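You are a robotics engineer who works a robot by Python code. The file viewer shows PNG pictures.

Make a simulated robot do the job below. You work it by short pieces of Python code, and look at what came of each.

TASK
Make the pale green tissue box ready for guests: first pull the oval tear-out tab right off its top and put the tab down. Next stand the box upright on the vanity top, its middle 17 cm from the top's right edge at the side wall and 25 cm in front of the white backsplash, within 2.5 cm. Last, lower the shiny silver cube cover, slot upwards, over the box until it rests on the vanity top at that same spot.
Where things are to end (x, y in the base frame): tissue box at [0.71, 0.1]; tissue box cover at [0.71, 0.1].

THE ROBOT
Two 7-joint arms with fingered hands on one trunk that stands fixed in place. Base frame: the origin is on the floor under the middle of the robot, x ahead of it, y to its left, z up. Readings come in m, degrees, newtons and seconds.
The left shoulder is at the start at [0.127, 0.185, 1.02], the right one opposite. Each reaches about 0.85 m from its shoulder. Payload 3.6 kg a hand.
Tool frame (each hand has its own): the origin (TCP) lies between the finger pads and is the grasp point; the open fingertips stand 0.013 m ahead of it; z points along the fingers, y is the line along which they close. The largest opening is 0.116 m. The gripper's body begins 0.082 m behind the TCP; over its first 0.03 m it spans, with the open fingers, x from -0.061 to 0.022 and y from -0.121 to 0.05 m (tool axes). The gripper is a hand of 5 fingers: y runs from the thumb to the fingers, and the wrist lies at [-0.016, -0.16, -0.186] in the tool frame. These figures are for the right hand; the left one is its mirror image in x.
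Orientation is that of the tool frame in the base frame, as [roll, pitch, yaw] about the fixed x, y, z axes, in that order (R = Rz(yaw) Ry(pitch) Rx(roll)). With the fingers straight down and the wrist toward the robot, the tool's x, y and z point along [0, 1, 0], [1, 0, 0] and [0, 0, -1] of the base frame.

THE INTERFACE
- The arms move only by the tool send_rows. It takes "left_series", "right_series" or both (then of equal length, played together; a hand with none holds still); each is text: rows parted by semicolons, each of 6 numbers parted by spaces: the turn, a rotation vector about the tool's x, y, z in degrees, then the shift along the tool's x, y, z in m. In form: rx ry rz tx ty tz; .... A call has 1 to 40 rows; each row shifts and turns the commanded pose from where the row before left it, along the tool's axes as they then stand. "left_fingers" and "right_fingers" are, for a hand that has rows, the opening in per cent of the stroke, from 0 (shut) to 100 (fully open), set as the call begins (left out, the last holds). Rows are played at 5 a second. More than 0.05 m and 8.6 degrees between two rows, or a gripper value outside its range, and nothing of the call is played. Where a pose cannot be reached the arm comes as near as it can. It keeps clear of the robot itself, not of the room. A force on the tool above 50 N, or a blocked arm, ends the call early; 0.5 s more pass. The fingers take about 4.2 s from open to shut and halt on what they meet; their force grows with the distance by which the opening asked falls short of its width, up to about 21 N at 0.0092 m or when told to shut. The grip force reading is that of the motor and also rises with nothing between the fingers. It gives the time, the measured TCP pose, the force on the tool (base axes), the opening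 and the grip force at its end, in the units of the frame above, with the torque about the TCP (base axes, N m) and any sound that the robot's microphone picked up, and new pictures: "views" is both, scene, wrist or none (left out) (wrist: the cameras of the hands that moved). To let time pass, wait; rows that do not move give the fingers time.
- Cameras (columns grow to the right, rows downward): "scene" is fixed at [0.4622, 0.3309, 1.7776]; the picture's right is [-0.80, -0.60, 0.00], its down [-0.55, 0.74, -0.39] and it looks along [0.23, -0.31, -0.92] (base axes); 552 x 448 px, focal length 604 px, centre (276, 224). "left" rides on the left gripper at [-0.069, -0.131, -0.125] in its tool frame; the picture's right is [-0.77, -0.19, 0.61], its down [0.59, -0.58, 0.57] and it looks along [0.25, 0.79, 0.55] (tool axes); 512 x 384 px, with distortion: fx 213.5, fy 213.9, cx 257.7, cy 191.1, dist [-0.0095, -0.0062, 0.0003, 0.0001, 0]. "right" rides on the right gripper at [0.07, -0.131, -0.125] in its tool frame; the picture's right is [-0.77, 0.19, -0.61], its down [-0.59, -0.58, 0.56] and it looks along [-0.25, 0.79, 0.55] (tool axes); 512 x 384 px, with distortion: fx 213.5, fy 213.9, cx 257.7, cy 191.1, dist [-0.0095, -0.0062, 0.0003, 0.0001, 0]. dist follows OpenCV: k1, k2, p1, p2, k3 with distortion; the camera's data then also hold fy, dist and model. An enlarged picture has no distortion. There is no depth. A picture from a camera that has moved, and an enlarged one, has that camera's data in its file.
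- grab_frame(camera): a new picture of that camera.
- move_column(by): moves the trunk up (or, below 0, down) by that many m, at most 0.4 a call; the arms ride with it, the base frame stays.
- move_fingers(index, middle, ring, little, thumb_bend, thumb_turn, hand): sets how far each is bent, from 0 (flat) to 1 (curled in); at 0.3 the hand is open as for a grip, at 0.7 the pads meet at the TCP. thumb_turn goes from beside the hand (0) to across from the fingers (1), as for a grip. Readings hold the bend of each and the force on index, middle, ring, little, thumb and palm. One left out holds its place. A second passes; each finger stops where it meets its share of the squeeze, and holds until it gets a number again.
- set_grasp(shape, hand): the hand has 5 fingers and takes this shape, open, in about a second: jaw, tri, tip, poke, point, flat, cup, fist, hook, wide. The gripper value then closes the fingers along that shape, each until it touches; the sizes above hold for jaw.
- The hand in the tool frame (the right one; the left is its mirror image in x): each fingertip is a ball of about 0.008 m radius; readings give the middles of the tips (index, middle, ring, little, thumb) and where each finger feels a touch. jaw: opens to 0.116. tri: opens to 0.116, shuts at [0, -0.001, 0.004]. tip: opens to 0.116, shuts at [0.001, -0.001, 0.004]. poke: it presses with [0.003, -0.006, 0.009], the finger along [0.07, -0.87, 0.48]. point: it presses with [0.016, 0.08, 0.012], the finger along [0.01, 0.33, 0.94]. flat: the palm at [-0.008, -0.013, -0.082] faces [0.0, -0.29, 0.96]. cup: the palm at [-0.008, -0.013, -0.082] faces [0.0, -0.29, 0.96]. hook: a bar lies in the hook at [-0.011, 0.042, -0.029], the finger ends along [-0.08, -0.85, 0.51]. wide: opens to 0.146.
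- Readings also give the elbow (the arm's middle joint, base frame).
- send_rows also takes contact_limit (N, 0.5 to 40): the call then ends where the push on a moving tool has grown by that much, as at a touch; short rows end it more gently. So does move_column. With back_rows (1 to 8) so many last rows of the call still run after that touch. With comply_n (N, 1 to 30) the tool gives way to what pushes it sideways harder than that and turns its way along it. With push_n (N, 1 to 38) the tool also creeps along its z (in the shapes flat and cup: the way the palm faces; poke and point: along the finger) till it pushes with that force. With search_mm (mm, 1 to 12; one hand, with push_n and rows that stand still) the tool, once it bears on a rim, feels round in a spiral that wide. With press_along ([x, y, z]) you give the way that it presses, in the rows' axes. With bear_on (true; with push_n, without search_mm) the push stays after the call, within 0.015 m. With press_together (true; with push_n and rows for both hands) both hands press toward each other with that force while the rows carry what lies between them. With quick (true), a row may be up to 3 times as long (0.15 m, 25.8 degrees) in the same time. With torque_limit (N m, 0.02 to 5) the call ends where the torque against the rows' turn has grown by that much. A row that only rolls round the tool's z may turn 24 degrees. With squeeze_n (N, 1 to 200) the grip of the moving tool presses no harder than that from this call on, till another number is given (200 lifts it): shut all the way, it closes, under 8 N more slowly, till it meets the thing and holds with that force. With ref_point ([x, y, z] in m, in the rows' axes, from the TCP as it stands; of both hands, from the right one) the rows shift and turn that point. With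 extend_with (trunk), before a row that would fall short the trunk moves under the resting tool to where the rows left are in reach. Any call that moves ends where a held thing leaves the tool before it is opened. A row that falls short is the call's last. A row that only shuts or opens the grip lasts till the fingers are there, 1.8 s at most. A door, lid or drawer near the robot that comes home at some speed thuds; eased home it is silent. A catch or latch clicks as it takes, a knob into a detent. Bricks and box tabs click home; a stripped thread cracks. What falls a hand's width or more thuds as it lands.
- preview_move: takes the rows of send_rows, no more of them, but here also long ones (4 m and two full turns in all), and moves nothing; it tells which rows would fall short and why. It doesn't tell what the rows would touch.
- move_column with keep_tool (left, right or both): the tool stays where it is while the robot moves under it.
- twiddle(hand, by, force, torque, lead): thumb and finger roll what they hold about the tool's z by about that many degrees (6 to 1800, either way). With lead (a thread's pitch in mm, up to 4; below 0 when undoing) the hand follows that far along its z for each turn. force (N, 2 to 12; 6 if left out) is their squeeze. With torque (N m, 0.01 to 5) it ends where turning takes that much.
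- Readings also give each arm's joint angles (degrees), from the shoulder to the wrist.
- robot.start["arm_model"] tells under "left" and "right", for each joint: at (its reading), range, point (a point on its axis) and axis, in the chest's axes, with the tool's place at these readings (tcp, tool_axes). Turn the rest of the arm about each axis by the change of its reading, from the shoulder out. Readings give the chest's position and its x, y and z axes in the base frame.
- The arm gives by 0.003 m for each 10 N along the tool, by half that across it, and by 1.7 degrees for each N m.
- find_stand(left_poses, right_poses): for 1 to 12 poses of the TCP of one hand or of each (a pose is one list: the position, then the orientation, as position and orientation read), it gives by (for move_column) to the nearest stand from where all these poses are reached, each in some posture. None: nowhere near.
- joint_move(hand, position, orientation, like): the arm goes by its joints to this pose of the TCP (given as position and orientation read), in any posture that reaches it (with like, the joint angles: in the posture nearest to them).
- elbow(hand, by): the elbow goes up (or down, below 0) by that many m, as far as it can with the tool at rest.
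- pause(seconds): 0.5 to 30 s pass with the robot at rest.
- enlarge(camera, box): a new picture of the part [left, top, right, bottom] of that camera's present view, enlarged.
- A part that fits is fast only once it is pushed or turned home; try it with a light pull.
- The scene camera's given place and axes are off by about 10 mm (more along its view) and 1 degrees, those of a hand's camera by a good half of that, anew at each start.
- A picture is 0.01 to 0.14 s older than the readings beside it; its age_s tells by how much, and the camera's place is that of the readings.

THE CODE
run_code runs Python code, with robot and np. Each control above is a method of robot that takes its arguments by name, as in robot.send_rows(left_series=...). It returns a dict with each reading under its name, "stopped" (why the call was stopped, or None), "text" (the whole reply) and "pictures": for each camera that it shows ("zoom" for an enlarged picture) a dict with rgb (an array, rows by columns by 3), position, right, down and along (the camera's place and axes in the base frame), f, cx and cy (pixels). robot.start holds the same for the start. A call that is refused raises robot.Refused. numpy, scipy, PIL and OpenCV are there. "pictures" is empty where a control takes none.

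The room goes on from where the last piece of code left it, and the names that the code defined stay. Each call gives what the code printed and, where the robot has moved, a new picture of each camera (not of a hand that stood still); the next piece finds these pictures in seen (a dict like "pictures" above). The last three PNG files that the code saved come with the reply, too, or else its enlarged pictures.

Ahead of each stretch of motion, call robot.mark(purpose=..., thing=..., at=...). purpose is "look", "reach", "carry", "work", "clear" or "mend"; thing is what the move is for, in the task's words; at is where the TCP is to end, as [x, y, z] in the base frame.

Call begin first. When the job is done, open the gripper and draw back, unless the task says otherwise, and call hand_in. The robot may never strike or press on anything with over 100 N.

Request:
begin()

```text
The code runs in /workdir/runs/start0.
time_s: 0.0
left_position: [0.4856, 0.3516, 1.2139]
left_orientation: [-180.0, -0.1, 90.2]
left_wrist_force: [0.6, -0.1, -0.1]
left_torque: [-0.01, 0.0, 0.01]
left_grip_width: 0.1158
left_grip_force: 0.0
left_shape: jaw
left_bend: [0.3, 0.3, 0.3, 0.3, 0.3, 0.98]
left_finger forces: [0.1, 0.0, 0.0, 0.0, 0.0, 0.0]
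left_fingertips: [[-0.0092, 0.0658, 0.0052], [0.0094, 0.0661, 0.0053], [0.0275, 0.0667, -0.0003], [0.0436, 0.0659, -0.0199], [0.0004, -0.0669, 0.0033]]
left_joint angles: [109.1, 90.6, -18.7, 89.9, 85.0, -115.2, 24.8]
left_elbow: [0.2457, 0.4506, 1.1336]
right_position: [0.5921, -0.0848, 1.2149]
right_orientation: [179.9, 0.0, 90.0]
right_wrist_force: [0.7, -0.1, -0.3]
right_torque: [-0.05, -0.04, -0.01]
right_grip_width: 0.1161
right_grip_force: 0.1
right_shape: jaw
right_bend: [0.3, 0.3, 0.3, 0.3, 0.3, 0.98]
right_finger forces: [0.0, 0.0, 0.0, 0.1, 0.1, 0.0]
right_fingertips: [[0.0083, 0.0658, 0.0053], [-0.0107, 0.066, 0.0053], [-0.0282, 0.0658, 0.0001], [-0.0435, 0.0657, -0.0209], [-0.0001, -0.0668, 0.0043]]
right_joint angles: [126.3, 50.5, -36.8, 82.0, 64.6, -115.2, 47.5]
right_elbow: [0.3807, -0.2781, 1.1816]
trunk travel left (down, up): [-0.199, 0.564]
chest position: [0.0826, 0.0007, 1.0058]
chest axes: [[0.9615, 0.0003, -0.2748], [-0.0004, 1.0, -0.0002], [0.2748, 0.0003, 0.9615]]
at 0 s; pictures: scene, right, left
```

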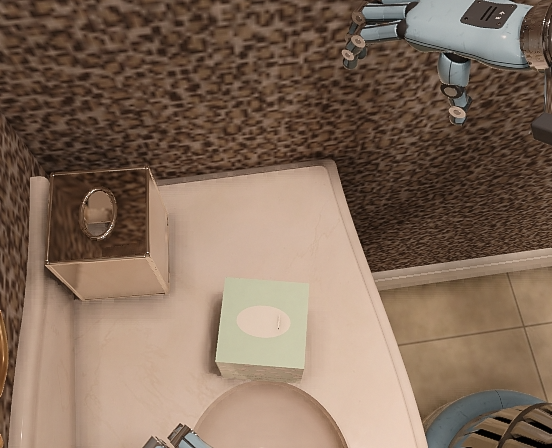

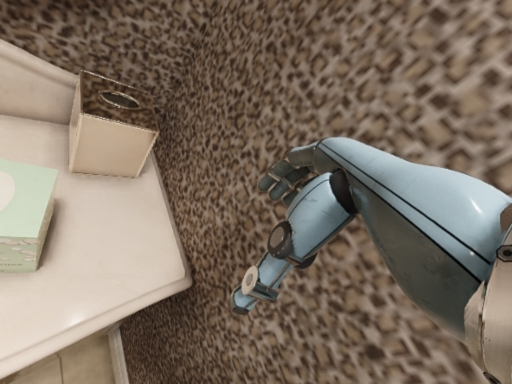

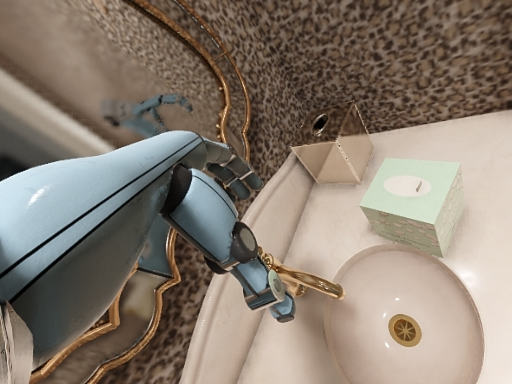

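```python
import numpy as np, cv2
from PIL import Image
print(robot.start.keys())
for k,p in robot.start['pictures'].items():
    print(k,{a:b for a,b in p.items() if a!='rgb'})
print(robot.start['arm_model'])
def zoom(cam,box,name):
    r=robot.enlarge(camera=cam,box=box)
    p=r['pictures']['zoom']
    Image.fromarray(p['rgb']).save(name+'.png')
    print(name,p['rgb'].shape,{a:b for a,b in p.items() if a!='rgb'})
    return p
z1=zoom('scene',[200,265,330,395],'z1')
z2=zoom('left',[350,145,475,270],'z2')
z3=zoom('scene',[20,150,190,320],'z3')
```

```text
dict_keys(['stopped', 'text', 'time_s', 'left_position', 'left_orientation', 'left_wrist_force', 'left_torque', 'left_grip_width', 'left_grip_force', 'left_shape', 'left_bend', 'left_finger forces', 'left_fingertips', 'left_joint angles', 'left_elbow', 'right_position', 'right_orientation', 'right_wrist_force', 'right_torque', 'right_grip_width', 'right_grip_force', 'right_shape', 'right_bend', 'right_finger forces', 'right_fingertips', 'right_joint angles', 'right_elbow', 'trunk travel left (down, up)', 'chest position', 'chest axes', 'pictures', 'arm_model'])
scene {'position': array([0.4622, 0.3309, 1.7776]), 'right': array([-0.8033, -0.5956,  0.    ]), 'down': array([-0.5483,  0.7395, -0.3905]), 'along': array([ 0.2326, -0.3137, -0.9206]), 'f': 604.1, 'cx': 276.0, 'cy': 224.0, 'age_s': 0.115}
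right {'position': array([ 0.4621, -0.0154,  1.3415]), 'right': array([ 0.1869, -0.7688,  0.6116]), 'down': array([-0.577 , -0.5897, -0.5651]), 'along': array([ 0.7951, -0.2473, -0.5538]), 'f': 213.5, 'cx': 257.7, 'cy': 191.1, 'fy': 213.9, 'dist': array([-0.0095, -0.0062,  0.0003,  0.0001,  0.    ]), 'model': 'radial', 'age_s': 0.128}
left {'position': array([0.354 , 0.2804, 1.3406]), 'right': array([-0.1866, -0.7709, -0.609 ]), 'down': array([-0.5783,  0.5873, -0.5662]), 'along': array([ 0.7941,  0.2466, -0.5555]), 'f': 213.5, 'cx': 257.7, 'cy': 191.1, 'fy': 213.9, 'dist': array([-0.0095, -0.0062,  0.0003,  0.0001,  0.    ]), 'model': 'radial', 'age_s': 0.116}
{'left': {'at': [109.14, 90.58, -18.66, 89.91, 84.95, -115.17, 24.85], 'range': [[-66.0, 170.0], [-23.0, 147.0], [-147.0, 147.0], [2.0, 144.0], [-164.0, 164.0], [-115.0, 115.0], [-172.0, 172.0]], 'point': [[0.0195, 0.1244, 0.0001], [0.0385, 0.1845, 0.0256], [0.0638, 0.2676, 0.0605], [0.1221, 0.4503, 0.1689], [0.128, 0.4412, 0.265], [0.1239, 0.3667, 0.446], [0.1733, 0.3667, 0.4219]], 'axis': [[0.0002, -0.9553, -0.2957], [-0.3282, -0.2794, 0.9023], [-0.2698, -0.8877, -0.373], [0.9627, -0.2573, -0.0841], [0.0209, 0.3803, -0.9246], [-0.1842, -0.9075, -0.3775], [-0.8983, -0.0005, 0.4394]], 'slides': [False, False, False, False, False, False, False], 'tcp': [0.3291, 0.3506, 0.3108], 'tool_axes': [[-0.0005, 1.0, 0.0], [0.9616, 0.0005, 0.2745], [0.2745, 0.0001, -0.9616]]}, 'right': {'at': [126.28, 50.53, -36.81, 82.04, 64.59, -115.16, 47.48], 'range': [[-66.0, 170.0], [-23.0, 147.0], [-147.0, 147.0], [2.0, 144.0], [-164.0, 164.0], [-115.0, 115.0], [-172.0, 172.0]], 'point': [[0.0196, -0.1248, 0.0], [0.0358, -0.1834, 0.0306], [0.0988, -0.2189, 0.09], [0.2397, -0.2805, 0.2478], [0.2496, -0.2329, 0.3313], [0.2274, -0.1023, 0.4756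], [0.2768, -0.1023, 0.4514]], 'axis': [[-0.0001, -0.9554, 0.2953], [0.592, -0.238, -0.77], [0.6732, -0.3791, 0.6349], [-0.7094, -0.5733, 0.41], [-0.1133, 0.6669, 0.7365], [0.3239, -0.676, 0.6619], [0.8983, 0.0003, -0.4394]], 'slides': [False, False, False, False, False, False, False], 'tcp': [0.4325, -0.086, 0.3404], 'tool_axes': [[-0.0002, 1.0, 0.0002], [0.9616, 0.0001, 0.2746], [0.2746, 0.0003, -0.9616]]}}
z1 (448, 552, 3) {'position': array([0.4622, 0.3309, 1.7776]), 'right': array([-0.8033, -0.5956,  0.    ]), 'down': array([-0.5483,  0.7395, -0.3905]), 'along': array([ 0.2326, -0.3137, -0.9206]), 'f': 2081.8, 'cx': 313.9, 'cy': -141.3, 'age_s': 0.115}
z2 (384, 512, 3) {'position': array([0.354 , 0.2804, 1.3406]), 'right': array([-0.1866, -0.7709, -0.609 ]), 'down': array([-0.5783,  0.5873, -0.5662]), 'along': array([ 0.7941,  0.2466, -0.5555]), 'f': 644.3, 'cx': -218.3, 'cy': 141.5, 'age_s': 0.116}
z3 (448, 552, 3) {'position': array([0.4622, 0.3309, 1.7776]), 'right': array([-0.8033, -0.5956,  0.    ]), 'down': array([-0.5483,  0.7395, -0.3905]), 'along': array([ 0.2326, -0.3137, -0.9206]), 'f': 1592.0, 'cx': 726.6, 'cy': 195.0, 'age_s': 0.115}
at 0 s; pictures: z1.png, z2.png, z3.png
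```

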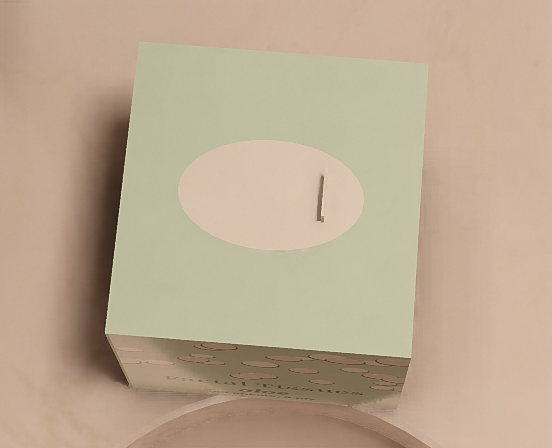

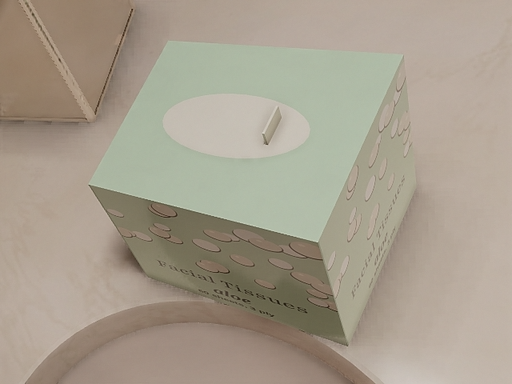

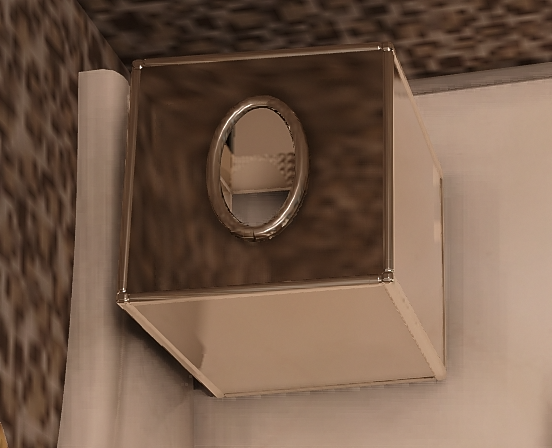

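```python
z4=zoom('right',[0,140,120,290],'z4')
z5=zoom('right',[50,55,185,190],'z5')
z6=zoom('left',[280,90,390,195],'z6')
```

```text
z4 (384, 512, 3) {'position': array([ 0.4621, -0.0154,  1.3415]), 'right': array([ 0.1869, -0.7688,  0.6116]), 'down': array([-0.577 , -0.5897, -0.5651]), 'along': array([ 0.7951, -0.2473, -0.5538]), 'f': 528.3, 'cx': 686.8, 'cy': 130.6, 'age_s': 0.128}
z5 (384, 512, 3) {'position': array([ 0.4621, -0.0154,  1.3415]), 'right': array([ 0.1869, -0.7688,  0.6116]), 'down': array([-0.577 , -0.5897, -0.5651]), 'along': array([ 0.7951, -0.2473, -0.5538]), 'f': 591.8, 'cx': 652.5, 'cy': 387.0, 'age_s': 0.128}
z6 (384, 512, 3) {'position': array([0.354 , 0.2804, 1.3406]), 'right': array([-0.1866, -0.7709, -0.609 ]), 'down': array([-0.5783,  0.5873, -0.5662]), 'along': array([ 0.7941,  0.2466, -0.5555]), 'f': 775.4, 'cx': -26.8, 'cy': 369.7, 'age_s': 0.116}
at 0 s; pictures: z4.png, z5.png, z6.png
```

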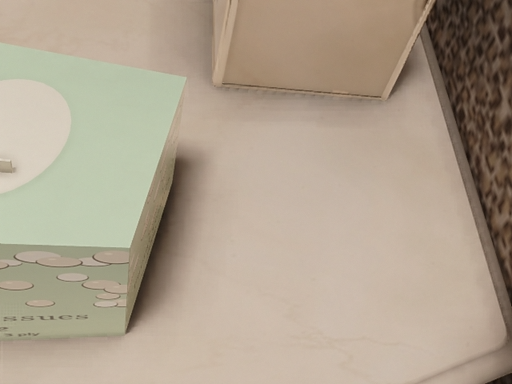

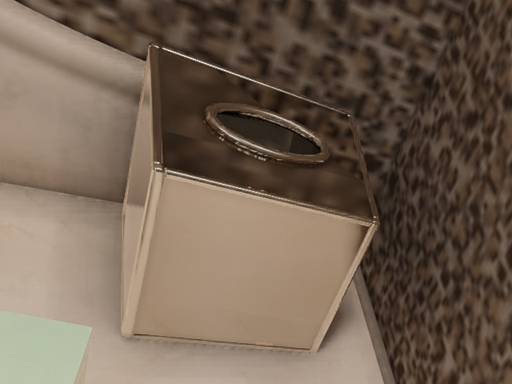

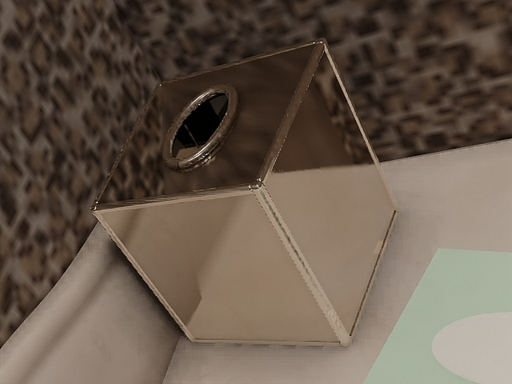

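```python
np.set_printoptions(precision=4,suppress=True,linewidth=150)
def ray(p,uv):
    u,v=uv
    if 'dist' in p:
        K=np.array([[p['f'],0,p['cx']],[0,p.get('fy',p['f']),p['cy']],[0,0,1]])
        x,y=cv2.undistortPoints(np.array([[[u,v]]],float),K,np.array(p['dist']))[0,0]
    else:
        x=(u-p['cx'])/p['f'];y=(v-p['cy'])/p['f']
    d=p['right']*x+p['down']*y+p['along']
    return np.array(p['position']),d/np.linalg.norm(d)
def tri(*obs):
    A=np.zeros((3,3));b=np.zeros(3);rs=[]
    for p,uv in obs:
        o,d=ray(p,uv);M=np.eye(3)-np.outer(d,d);A+=M;b+=M@o;rs.append((o,M))
    X=np.linalg.solve(A,b)
    return X,np.array([np.linalg.norm(M@(X-o)) for o,M in rs])
def onz(p,uv,z):
    o,d=ray(p,uv);return o+d*(z-o[2])/d[2]
def proj(p,X):
    d=np.array(X)-p['position'];x=d@p['right']/(d@p['along']);y=d@p['down']/(d@p['along'])
    if 'dist' in p:
        k=p['dist'];r2=x*x+y*y;s=1+k[0]*r2+k[1]*r2*r2;x,y=x*s+2*k[2]*x*y+k[3]*(r2+2*x*x),y*s+k[2]*(r2+2*y*y)+2*k[3]*x*y
    return np.array([p['cx']+p['f']*x,p['cy']+p.get('fy',p['f'])*y])
pts={
'boxA':[(z1,(140,42)),(z2,(168,41)),(z4,(187,77)),(z5,(92,327))],
'boxB':[(z1,(429,64)),(z2,(403,55)),(z4,(130,248))],
'boxC':[(z1,(411,358)),(z2,(319,242))],
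'boxD':[(z1,(105,333)),(z2,(89,185))],
'boxCb':[(z1,(396,410)),(z2,(348,346))],
'boxDb':[(z1,(131,388)),(z2,(144,274))],
'boxBb':[(z4,(126,333)),(z2,(417,185))],
'lip1':[(z1,(325,175)),(z2,(278,106)),(z4,(11,160))],
'lip2':[(z1,(323,216)),(z2,(263,134))],
'cvA':[(z3,(135,63)),(z5,(351,114)),(z6,(161,84))],
'cvB':[(z3,(389,48)),(z5,(377,221)),(z6,(324,42))],
'cvC':[(z3,(389,278)),(z5,(158,168)),(z6,(258,185))],
'cvD':[(z3,(122,298)),(z5,(153,45)),(z6,(95,209))],
'cvBb':[(z3,(441,178)),(z5,(314,351)),(z6,(396,210))],
'cvCb':[(z3,(441,378)),(z5,(126,335)),(z6,(346,344))],
'cvDb':[(z3,(220,396)),(z6,(192,341))],
}
P={}
for k,v in pts.items():
    P[k],e=tri(*v);print(k,P[k],e)
for a,b in ['AB','BC','CD','DA']:
    for o in ['box','cv']:
        d=P[o+b]-P[o+a];print(o,a,b,np.linalg.norm(d),np.degrees(np.arctan2(d[1],d[0])))
S=robot.start['pictures']
print(tri((S['scene'],(333,162)),(S['right'],(192,285))))
for uv in [(160,184),(325,166),(333,162),(375,290),(428,440),(75,320),(75,440),(270,380),(196,425),(345,440)]:
    print(uv,onz(S['scene'],uv,0.86))
```

```text
boxA [0.6745 0.1589 0.9966] [0.011  0.0055 0.0045 0.0042]
boxB [0.5773 0.0998 0.9966] [0.0096 0.0047 0.0075]
boxC [0.5083 0.2017 1.0188] [0.0065 0.0065]
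boxD [0.6063 0.2575 1.0052] [0.008 0.008]
boxCb [0.5086 0.2033 0.9036] [0.007 0.007]
boxDb [0.6042 0.2594 0.8947] [0.008 0.008]
boxBb [0.5817 0.0959 0.8739] [0.0043 0.0043]
lip1 [0.5831 0.1597 1.0063] [0.0118 0.0067 0.0078]
lip2 [0.5638 0.1804 1.0238] [0.0061 0.0061]
cvA [0.9431 0.1933 1.0383] [0.0095 0.002  0.0086]
cvB [0.8426 0.1083 1.0392] [0.0089 0.0044 0.0068]
cvC [0.7606 0.2042 1.0369] [0.0098 0.0045 0.0068]
cvD [0.859  0.2906 1.0353] [0.0095 0.0023 0.008 ]
cvBb [0.8424 0.1095 0.8769] [0.0105 0.006  0.0062]
cvCb [0.762  0.2063 0.8711] [0.0112 0.0053 0.007 ]
cvDb [0.851  0.2938 0.8793] [0.0086 0.0086]
box A B 0.11367998424932028 -148.71256849502498
cv A B 0.13167848328281578 -139.7625771922661
box B C 0.1250901150297078 124.10394284235113
cv B C 0.1262418430887783 130.53134942253303
box C D 0.11354802212724915 29.65489209566169
cv C D 0.13098869215590925 41.25629210118674
box D A 0.12024813619352212 -55.344882630455686
cv D A 0.12859055782922976 -49.154357068893596
(array([ 0.6897, -0.14  ,  0.8612]), array([0.0079, 0.0079]))
(160, 184) [0.8962 0.0763 0.86  ]
(325, 166) [ 0.6909 -0.119   0.86  ]
(333, 162) [ 0.6843 -0.1337  0.86  ]
(375, 290) [0.5013 0.0161 0.86  ]
(428, 440) [0.3189 0.1585 0.86  ]
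(75, 320) [0.8476 0.3328 0.86  ]
(75, 440) [0.7252 0.4598 0.86  ]
(270, 380) [0.5511 0.226  0.86  ]
(196, 425) [0.5989 0.3407 0.86  ]
(345, 440) [0.4144 0.2294 0.86  ]
at 0 s; pictures: none, as the robot has not moved
```

```python
def ortho(p,z,xr=(0.25,1.05),yr=(-0.3,0.6),res=0.001):
    xs=np.arange(xr[1],xr[0],-res);ys=np.arange(yr[1],yr[0],-res)
    X,Y=np.meshgrid(xs,ys,indexing='ij');D=np.stack([X,Y,np.full_like(X,z)],-1)-p['position']
    w=D@p['along'];u=(p['cx']+p['f']*(D@p['right'])/w).astype('f4');v=(p['cy']+p['f']*(D@p['down'])/w).astype('f4')
    im=cv2.remap(p['rgb'],u,v,cv2.INTER_LINEAR)
    for x in np.arange(0.3,1.05,0.1):
        r=int((xr[1]-x)/res);cv2.line(im,(0,r),(im.shape[1],r),(0,0,255),1);cv2.putText(im,'%.1f'%x,(2,r-2),0,0.4,(255,255,0))
    for y in np.arange(-0.3,0.6,0.1):
        c=int((yr[1]-y)/res);cv2.line(im,(c,0),(c,im.shape[0]),(0,0,255),1);cv2.putText(im,'%.1f'%y,(c+2,12),0,0.4,(255,255,0))
    cv2.circle(im,(int((yr[1]-0.1)/res),int((xr[1]-0.71)/res)),25,(255,0,0),1)
    return im
Image.fromarray(ortho(S['scene'],0.87)).save('o.png')
z7=zoom('left',[395,170,435,202],'z7')
z8=zoom('scene',[330,0,500,135],'z8')
```

```text
z7 (384, 512, 3) {'position': array([0.354 , 0.2804, 1.3406]), 'right': array([-0.1866, -0.7709, -0.609 ]), 'down': array([-0.5783,  0.5873, -0.5662]), 'along': array([ 0.7941,  0.2466, -0.5555]), 'f': 2540.9, 'cx': -1630.0, 'cy': 253.8, 'age_s': 0.116}
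z8 (448, 552, 3) {'position': array([0.4622, 0.3309, 1.7776]), 'right': array([-0.8033, -0.5956,  0.    ]), 'down': array([-0.5483,  0.7395, -0.3905]), 'along': array([ 0.2326, -0.3137, -0.9206]), 'f': 1961.5, 'cx': -175.3, 'cy': 727.3, 'age_s': 0.115}
at 0 s; pictures: o.png, z7.png, z8.png
```

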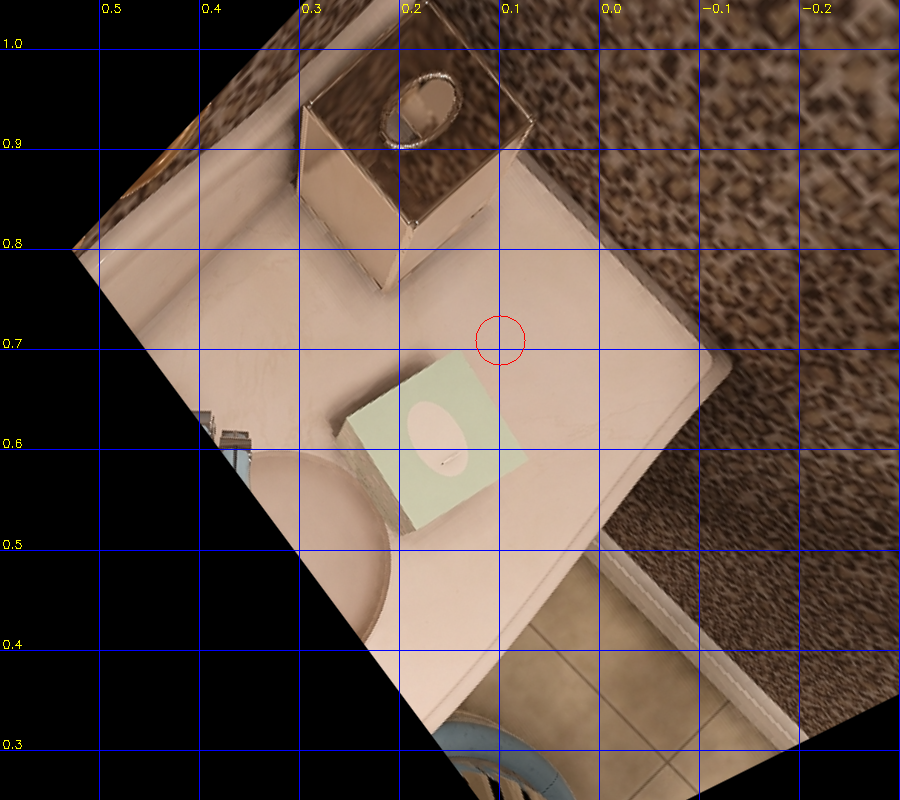

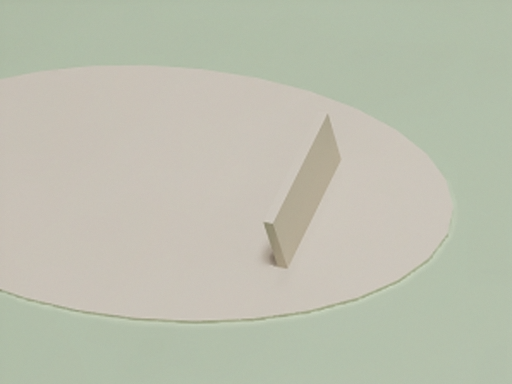

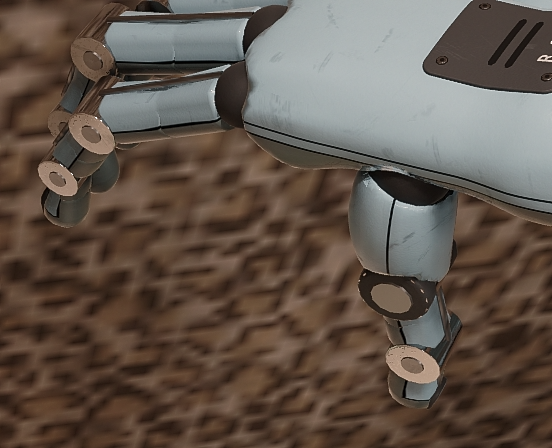

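```python
from scipy.spatial.transform import Rotation as Rot
def pose(r,h): return np.array(r[h+'_position']),Rot.from_euler('xyz',r[h+'_orientation'],degrees=True).as_matrix()
def tips(r,h):
    p,R=pose(r,h);return p+np.array(r[h+'_fingertips'])@R.T
def zoomq(cam,box):
    return robot.enlarge(camera=cam,box=box)['pictures']['zoom']
def draw(p,X,rad=0.008,im=None,col=(0,255,0)):
    im=p['rgb'].copy() if im is None else im
    for x in X:
        uv=proj(p,x);r=p['f']*rad/((x-p['position'])@p['along'])
        cv2.circle(im,(int(round(uv[0])),int(round(uv[1]))),max(1,int(r)),col,1)
    return im
st=robot.start
za=zoomq('right',[215,140,345,325]);zb=zoomq('left',[190,140,320,330])
Image.fromarray(draw(z8,tips(st,'right'))).resize((1104,896)).save('a.png')
Image.fromarray(draw(za,tips(st,'right'))).resize((1024,768)).save('b.png')
Image.fromarray(draw(zb,tips(st,'left'))).resize((1024,768)).save('c.png')
```

```text
at 0 s; pictures: a.png, b.png, c.png
```

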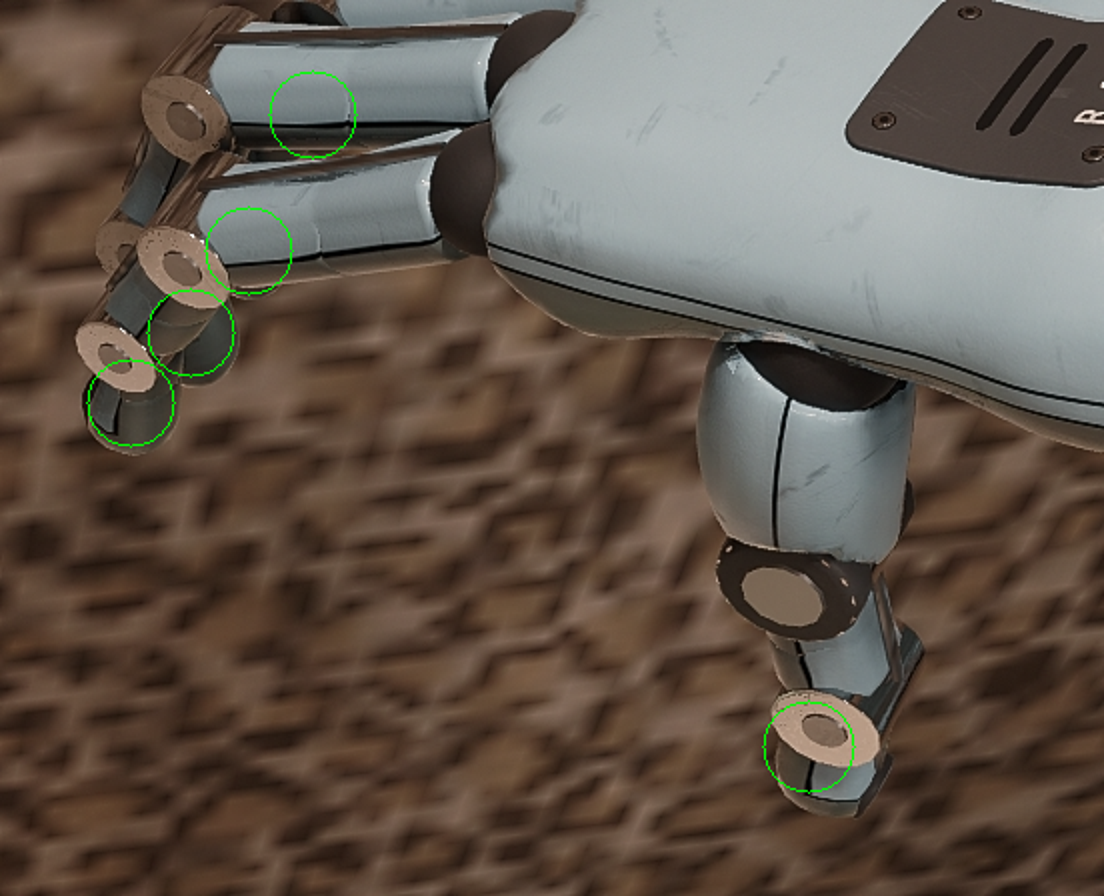

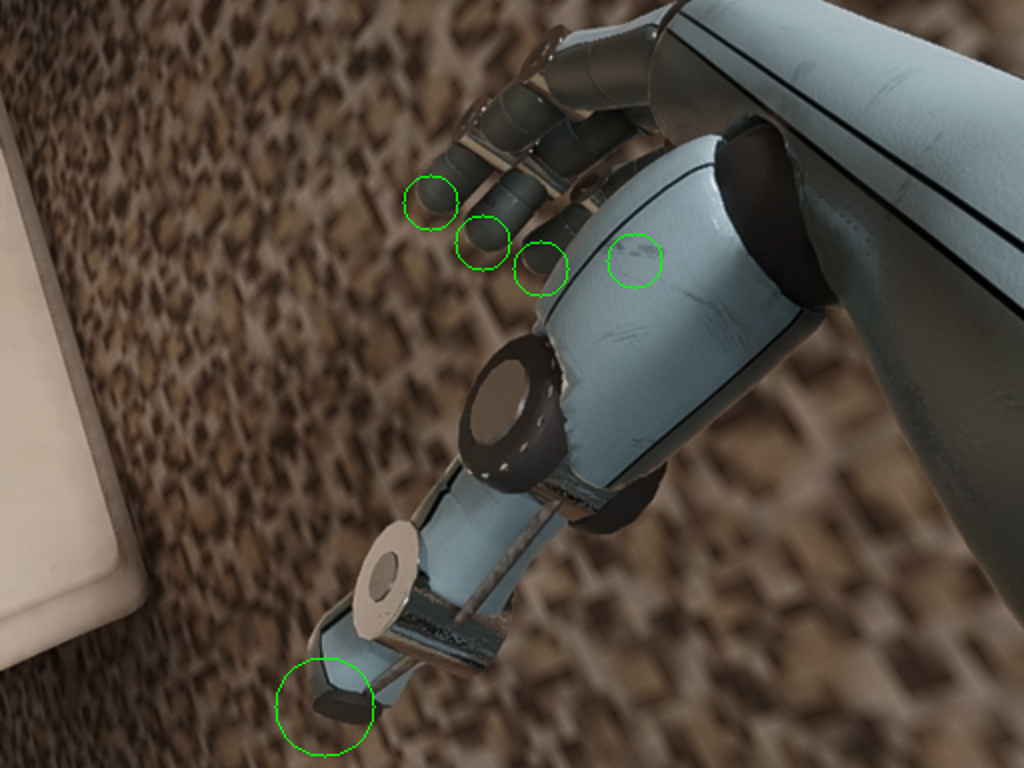

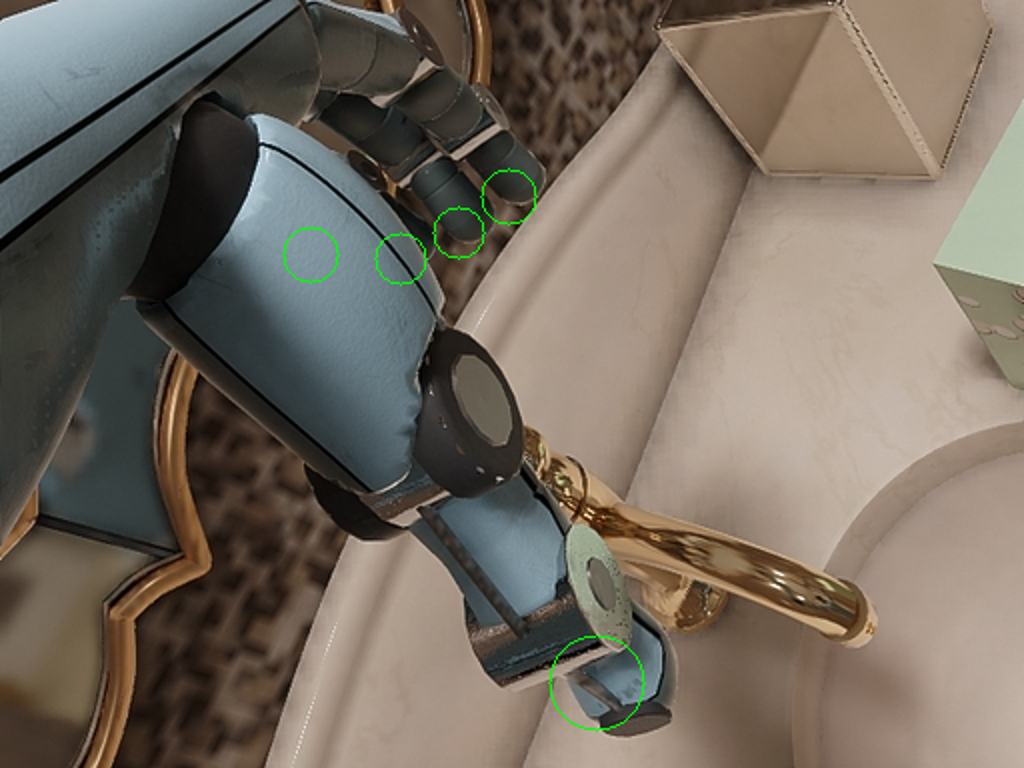

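```python
from scipy.optimize import least_squares
def corr(p,c):
    A=np.stack([p['right'],p['down'],p['along']],1)
    B=A@Rot.from_rotvec(c[3:]).as_matrix()
    q=dict(p);q['position']=p['position']+A@c[:3];q['right'],q['down'],q['along']=B.T
    return q
for z,c in [(z1,'scene'),(z3,'scene'),(z8,'scene'),(z2,'left'),(z6,'left'),(z7,'left'),(zb,'left'),(z4,'right'),(z5,'right'),(za,'right')]: z['cam']=c
for k in S:S[k]['cam']=k
def cuboid(x,y,yaw,a,b,z0,h):
    u=np.array([np.cos(yaw),np.sin(yaw),0]);v=np.array([-u[1],u[0],0]);c=np.array([x,y,z0]);o={}
    for n,(s,t) in dict(A=(1,-1),B=(-1,-1),C=(-1,1),D=(1,1)).items():
        o[n+'b']=c+s*a/2*u+t*b/2*v;o[n]=o[n+'b']+[0,0,h]
    return o
pR,RR=pose(st,'right');pL,RL=pose(st,'left')
hand={'d1':((383,577),(599,584),(824,731)),'d2':((499,402),(482,400),(783,596)),'it':((438,194),(515,184),(128,410)),'mt':((487,230),(462,222),(196,341))}
def unpack(x):
    return {'scene':x[0:6],'left':x[6:12],'right':x[12:18]}
def res(x,verbose=False):
    C=unpack(x);r=[]
    r+=list(C['scene']/[.008,.008,.015,.012,.012,.012])
    for k in ['left','right']: r+=list(C[k]/[.004,.004,.007,.007,.007,.007])
    z0=x[18];B=cuboid(*x[19:24],z0,x[24]);V=cuboid(*x[25:30],z0,x[30])
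    for k,v in pts.items():
        if k.startswith('box'):X=B[k[3:]]
        elif k.startswith('cv'):X=V[k[2:]]
        else: continue
        for p,uv in v:
            e=(proj(corr(p,C[p['cam']]),X)-uv);r+=list(e/(1.2 if k[0]=='b' and k[-1]!='b' else 2.5))
            if verbose:print(k,p['cam'],e)
    for i,(k,(a,b,c)) in enumerate(hand.items()):
        T=x[31+3*i:34+3*i]
        for p,X,uv in [(za,pR+RR@T,a),(zb,pL+RL@(T*[-1,1,1]),b),(z8,pR+RR@T,c)]:
            e=proj(corr(p,C[p['cam']]),X)-np.array(uv)/2;r+=list(e/2.5)
            if verbose:print(k,p['cam'],e,T)
    r+=list((x[37:40]-[.0088,.0658,.0053])/.002)+list((x[40:43]-[-.01,.066,.0053])/.002)
    return np.array(r)
x0=np.r_[np.zeros(18),.87,.59,.18,.53,.113,.113,.127,.85,.2,.71,.13,.13,.15,.01,-.07,-.02,.01,-.07,-.05,.0088,.0658,.0053,-.01,.066,.0053]
s=least_squares(res,x0);X0=s.x;res(s.x,True)
sd=np.sqrt(np.diag(np.linalg.inv(s.jac.T@s.jac)))
print(s.cost);CAL=unpack(s.x);print(CAL);print(s.x[18:31]);print(sd[18:31]);print(np.degrees(s.x[[21,27]]))
def cc(p): return corr(p,CAL[p['cam']])
```

```text
boxA scene [-0.8141  0.1496]
boxA left [0.4693 0.3959]
boxA right [-0.0014  0.3973]
boxA right [0.624  0.4025]
boxB scene [-0.4852  0.131 ]
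boxB left [ 0.6767 -0.1315]
boxB right [-0.2401 -0.4235]
boxC scene [ 0.3076 -0.351 ]
boxC left [-0.5431 -0.0875]
boxD scene [0.0944 0.2243]
boxD left [-0.4325 -0.566 ]
boxCb scene [1.285 0.305]
boxCb left [-0.1154 -0.7094]
boxDb scene [-0.2925  0.8575]
boxDb left [2.9141 2.219 ]
boxBb right [-1.104   1.3858]
boxBb left [-0.7034 -0.0355]
cvA scene [3.1263 1.5254]
cvA right [-0.3421  0.5483]
cvA left [-1.3788  1.4739]
cvB scene [ 0.3786 -1.4271]
cvB right [-0.0286  0.5234]
cvB left [-1.8171 -0.265 ]
cvC scene [0.4004 0.262 ]
cvC right [-0.9906 -0.4695]
cvC left [-0.6739  0.8272]
cvD scene [-0.5036  0.8731]
cvD right [ 1.217 -1.072]
cvD left [-1.5481 -0.8405]
cvBb scene [-1.0002 -2.1412]
cvBb right [-0.2855 -0.3631]
cvBb left [-0.1365  0.3832]
cvCb scene [ 1.8106 -0.9293]
cvCb right [-0.4667 -0.9179]
cvCb left [ 1.3101 -0.0223]
cvDb scene [-1.091  -1.1576]
cvDb left [ 0.9512 -1.1894]
d1 right [-1.0557  0.3138] [ 0.0118 -0.065  -0.0187]
d1 left [-0.6976 -0.355 ] [ 0.0118 -0.065  -0.0187]
d1 scene [ 0.1802 -0.2855] [ 0.0118 -0.065  -0.0187]
d2 right [-1.1037 -0.1359] [ 0.0172 -0.0512 -0.0491]
d2 left [-0.6278  0.0612] [ 0.0172 -0.0512 -0.0491]
d2 scene [ 0.2524 -0.3879] [ 0.0172 -0.0512 -0.0491]
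it right [ 1.3655 -1.2401] [0.0086 0.0668 0.0055]
it left [0.888  0.5339] [0.0086 0.0668 0.0055]
it scene [0.6019 0.6011] [0.0086 0.0668 0.0055]
mt right [2.0682 0.0303] [-0.0101  0.0657  0.0047]
mt left [1.701  0.8172] [-0.0101  0.0657  0.0047]
mt scene [-0.6585  0.1877] [-0.0101  0.0657  0.0047]
12.84551421374909
{'scene': array([-0.0002, -0.0004,  0.0205,  0.0088,  0.0036, -0.0035]), 'left': array([-0.0039,  0.0015,  0.0021, -0.0057,  0.0033, -0.0062]), 'right': array([-0.0039,  0.0011, -0.0082, -0.006 ,  0.0016,  0.0025])}
[0.8789 0.5928 0.1765 0.5619 0.1108 0.1108 0.1217 0.8446 0.1984 0.724  0.1274 0.127  0.1617]
[0.0044 0.002  0.0009 0.0037 0.0008 0.0008 0.0019 0.0032 0.0012 0.0054 0.0012 0.0012 0.0018]
[32.1956 41.4844]
at 0 s; pictures: none, as the robot has not moved
```

```python
Z0=X0[18];ZT=Z0+X0[24]
z9=zoomq('scene',[262,305,296,340]);z9['cam']='scene'
z10=zoomq('right',[0,190,40,220]);z10['cam']='right'
Image.fromarray(z9['rgb']).save('a.png');Image.fromarray(z10['rgb']).save('b.png')
b1=onz(cc(z7),(341,160),ZT+.0006);b2=onz(cc(z7),(286,268),ZT+.0006);b3=onz(cc(z7),(277,266),ZT+.0006)
print(b1,b2,b3,np.linalg.norm(b1-b2),np.linalg.norm(b3-b2))
for h in [.008,.01,.012,.014]: print(h,proj(cc(z7),b1+[0,0,h]),proj(cc(z7),b2+[0,0,h]))
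for k in ['lip1','lip2']: print(tri(*[(cc(p),uv) for p,uv in pts[k]]))
for uv in [(178,188),(364,202),(272,139),(270,250)]: print(onz(cc(z1),uv,ZT))
Image.fromarray(np.hstack([ortho(cc(S[k]),Z0,res=0.0016) for k in ['scene','left','right']])).save('o.png')
print('edges')
for uv in [(165,186),(325,166),(333,160),(375,290),(428,440),(75,320),(75,440)]:
    print(uv,onz(cc(S['scene']),uv,Z0))
print('floor/wall', [onz(cc(S['scene']),uv,0) for uv in [(380,290),(550,266)]])
```

```text
[0.5805 0.1583 1.0013] [0.5712 0.1735 1.0013] [0.5721 0.1739 1.0013] 0.017854688524843777 0.0010400459566564403
0.008 [330.7177 124.3673] [274.8416 233.4369]
0.01 [328.0971 115.2384] [272.0007 224.5797]
0.012 [325.4587 106.0476] [269.1402 215.6617]
0.014 [322.8023  96.7941] [266.26   206.6822]
(array([0.5805, 0.1592, 1.0111]), array([0.0016, 0.001 , 0.0008]))
(array([0.5712, 0.1737, 1.0116]), array([0.0002, 0.0002]))
[0.6221 0.195  1.0007]
[0.5636 0.1579 1.0007]
[0.6055 0.1592 1.0007]
[0.5807 0.1931 1.0007]
edges
(165, 186) [0.8779 0.0692 0.8789]
(325, 166) [ 0.69   -0.1178  0.8789]
(333, 160) [ 0.6858 -0.1352  0.8789]
(375, 290) [0.5069 0.0126 0.8789]
(428, 440) [0.3314 0.1498 0.8789]
(75, 320) [0.8386 0.318  0.8789]
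(75, 440) [0.7205 0.4395 0.8789]
floor/wall [array([ 0.5342, -0.3077,  0.    ]), array([ 0.1549, -0.6872,  0.    ])]
at 0 s; pictures: a.png, b.png, o.png
```

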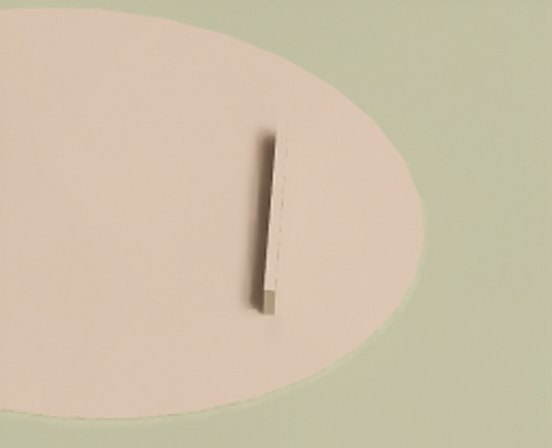

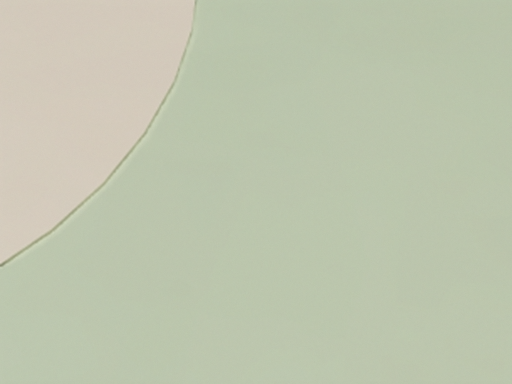

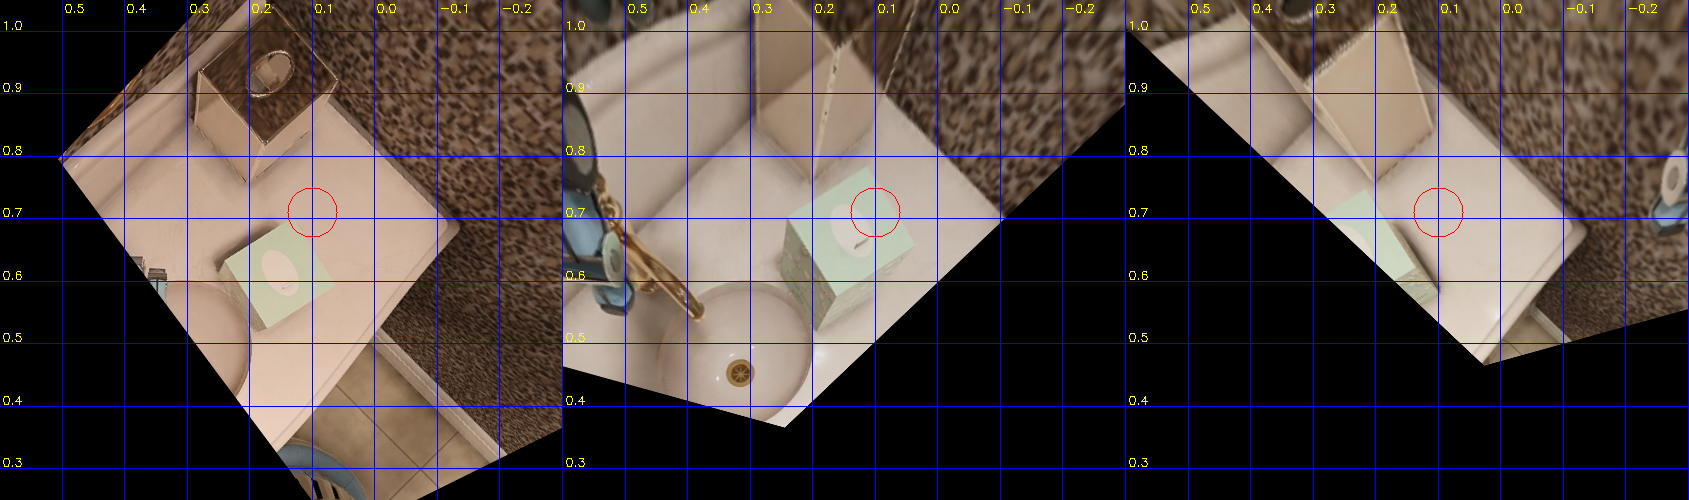

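```python
def zq(cam,box,name=None,sc=1):
    p=zoomq(cam,box);p['cam']=cam
    if name: Image.fromarray(p['rgb']).resize((p['rgb'].shape[1]*sc,p['rgb'].shape[0]*sc),Image.BICUBIC).save(name+'.png')
    return p
zf=zq('left',[230,220,500,384],'a',2)
zg=zq('right',[0,0,230,180],'b',2)
def onplane(p,uv,n,c):
    o,d=ray(p,uv);n=np.array(n,float);return o+d*(c-o@n)/(d@n)
L=cc(S['left'])
for z in [0.88,0.94,0.98,1.02,1.06]: print(z,'tip',onz(L,(340,292),z),'base',onz(L,(296,287),z),'knob',onz(L,(262,255),z))
print('drain',[onz(L,(405,330),z) for z in [.74,.78]])
print('rim',[onz(L,uv,Z0) for uv in [(324,310),(390,245),(484,345),(345,265),(460,275),(335,370)]])
for z in [.96,.98,1.0,1.02]:
    print(z,'splash top',[(onz(cc(S['scene']),uv,z)[:2].sum()) for uv in [(30,178),(47,178)]],onz(cc(S['right']),(78,75),z)[:2].sum())
def Rtool(yaw,lean=0,pitch=0):
    # yaw: heading of tool y; lean>0: wrist goes to the left of the heading; pitch>0: wrist goes lower
    a=np.radians(yaw);y=np.array([np.cos(a),np.sin(a),0]);z=np.array([0,0,-1.]);x=np.cross(y,z)
    R=np.stack([x,y,z],1)
    return R@Rot.from_euler('y',-lean,degrees=True).as_matrix()@Rot.from_euler('x',-pitch,degrees=True).as_matrix()
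def eul(R): return Rot.from_matrix(R).as_euler('xyz',degrees=True)
print(Rtool(0,30)@[0,-.16,-.186],Rtool(0,0,20)@[0,-.16,-.186])
def P6(p,R): return [float(v) for v in list(p)+list(eul(R))]
for nm,h,p,R in [('coverL','left',[.845,.198,1.02],Rtool(-48.5)),('coverL lean-20','left',[.845,.198,1.02],Rtool(-48.5,-20)),('coverL u','left',[.845,.198,1.02],Rtool(41.5)),('coverR','right',[.845,.198,1.02],Rtool(41.5)),
   ('tabR','right',[.576,.166,1.014],Rtool(32.2)),('tabR-20','right',[.576,.166,1.014],Rtool(32.2,-20)),('boxL60','left',[.58,.197,.965],Rtool(32.2,60)),('boxL75','left',[.58,.197,.965],Rtool(32.2,75)),('boxLt','left',[.695,.118,.965],Rtool(41.5,65))]:
    print(nm,robot.find_stand(**{h+'_poses':[P6(p,R)]})['text'])
```

```text
0.88 tip [0.5471 0.3813 0.88  ] base [0.6022 0.469  0.88  ] knob [0.7355 0.5366 0.88  ]
0.94 tip [0.5222 0.3688 0.94  ] base [0.5701 0.445  0.94  ] knob [0.686  0.5038 0.94  ]
0.98 tip [0.5056 0.3604 0.98  ] base [0.5487 0.429  0.98  ] knob [0.653 0.482 0.98 ]
1.02 tip [0.4889 0.352  1.02  ] base [0.5273 0.413  1.02  ] knob [0.6201 0.4601 1.02  ]
1.06 tip [0.4723 0.3436 1.06  ] base [0.5059 0.3971 1.06  ] knob [0.5871 0.4383 1.06  ]
drain [array([0.4779, 0.3236, 0.74  ]), array([0.4697, 0.321 , 0.78  ])]
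rim [array([0.5317, 0.4279, 0.8789]), array([0.5808, 0.247 , 0.8789]), array([0.3979, 0.2367, 0.8789]), array([0.5909, 0.3449, 0.8789]), array([0.4832, 0.1942, 0.8789]), array([0.439 , 0.4515, 0.8789])]
0.96 splash top [np.float64(1.2123063179409452), np.float64(1.1769627915324479)] 1.2842878515043472
0.98 splash top [np.float64(1.2017772444836634), np.float64(1.1673184725183128)] 1.2403738686641173
1.0 splash top [np.float64(1.1912481710263814), np.float64(1.1576741535041775)] 1.196459885823887
1.02 splash top [np.float64(1.1807190975690995), np.float64(1.1480298344900421)] 1.1525459029836567
[-0.16    0.093   0.1611] [-0.214   0.      0.1201]
coverL by: None
coverL lean-20 by: None
coverL u by: None
coverR by: None
tabR by: 0.0
tabR-20 by: 0.0
boxL60 by: 0.0
boxL75 by: 0.0
boxLt by: 0.0
at 0 s; pictures: scene, a.png, b.png
```

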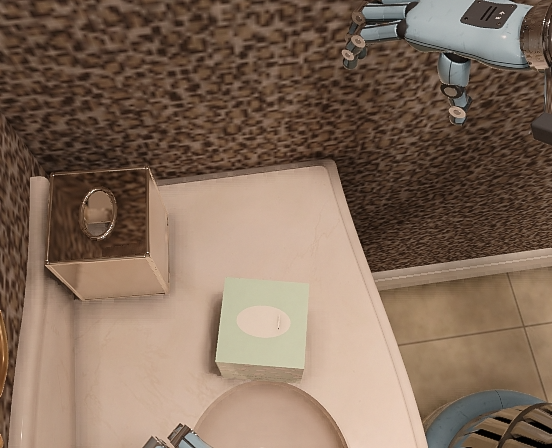

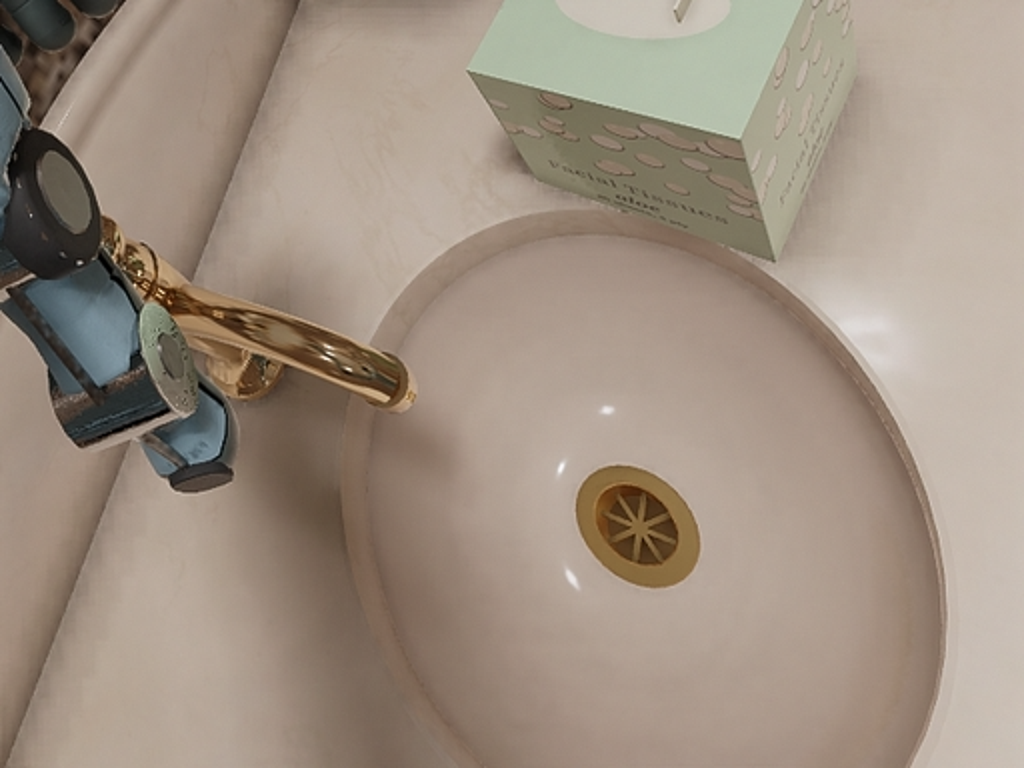

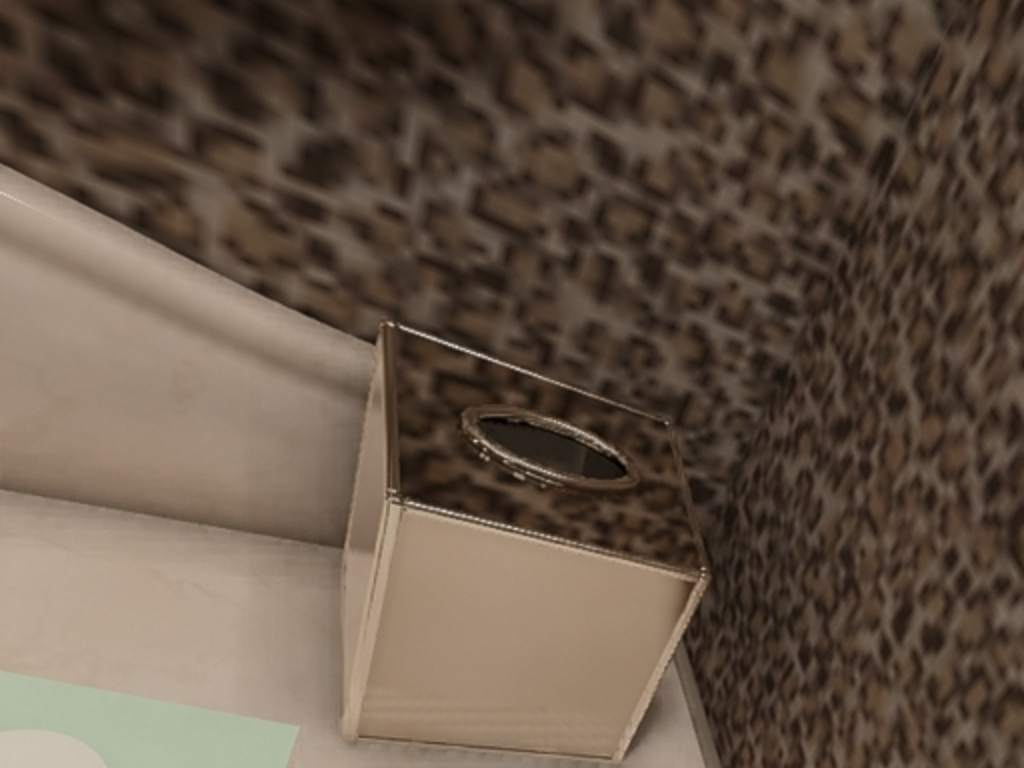

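```python
import time
def fs(h,lst):
    try: return robot.find_stand(**{h+'_poses':[P6(p,R) for p,R in lst]})['by']
    except Exception as e: return str(e)
uc=np.array([np.cos(X0[27]),np.sin(X0[27]),0]);vc=np.array([-uc[1],uc[0],0]);CV=np.array([X0[25],X0[26],0])
t=time.time()
for h in ['left','right']:
    for lean in [-20,-30,-45,-60,-75,-90]:
        p=CV-0.015*uc+[0,0,1.01]
        print(h,lean,fs(h,[(p,Rtool(-48.5,lean))]),fs(h,[(p+[-.03,-.03,.14],Rtool(-48.5,lean))]),fs(h,[([.7,.09,1.15],Rtool(-48.5,lean)),([.7,.09,1.01],Rtool(-48.5,lean))]),time.time()-t)
```

```text
left -20 None None 0.1 0.34087371826171875
left -30 0.0 None 0.1 0.695767879486084
left -45 0.0 0.1 0.0 1.042903184890747
left -60 -0.1 0.0 0.0 1.379622459411621
left -75 0.0 0.0 0.0 1.7349884510040283
code9:4: UserWarning: Gimbal lock detected. Setting third angle to zero since it is not possible to uniquely determine all angles.
  try: return robot.find_stand(**{h+'_poses':[P6(p,R) for p,R in lst]})['by']
left -90 0.0 0.0 0.0 2.0953900814056396
right -20 None None None 2.4482369422912598
right -30 None None 0.1 2.7871057987213135
right -45 None None 0.0 3.128256320953369
right -60 None None 0.0 3.542919635772705
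right -75 None None 0.0 3.8850152492523193
right -90 -0.1 0.0 0.0 4.215213298797607
at 0 s; pictures: scene
```

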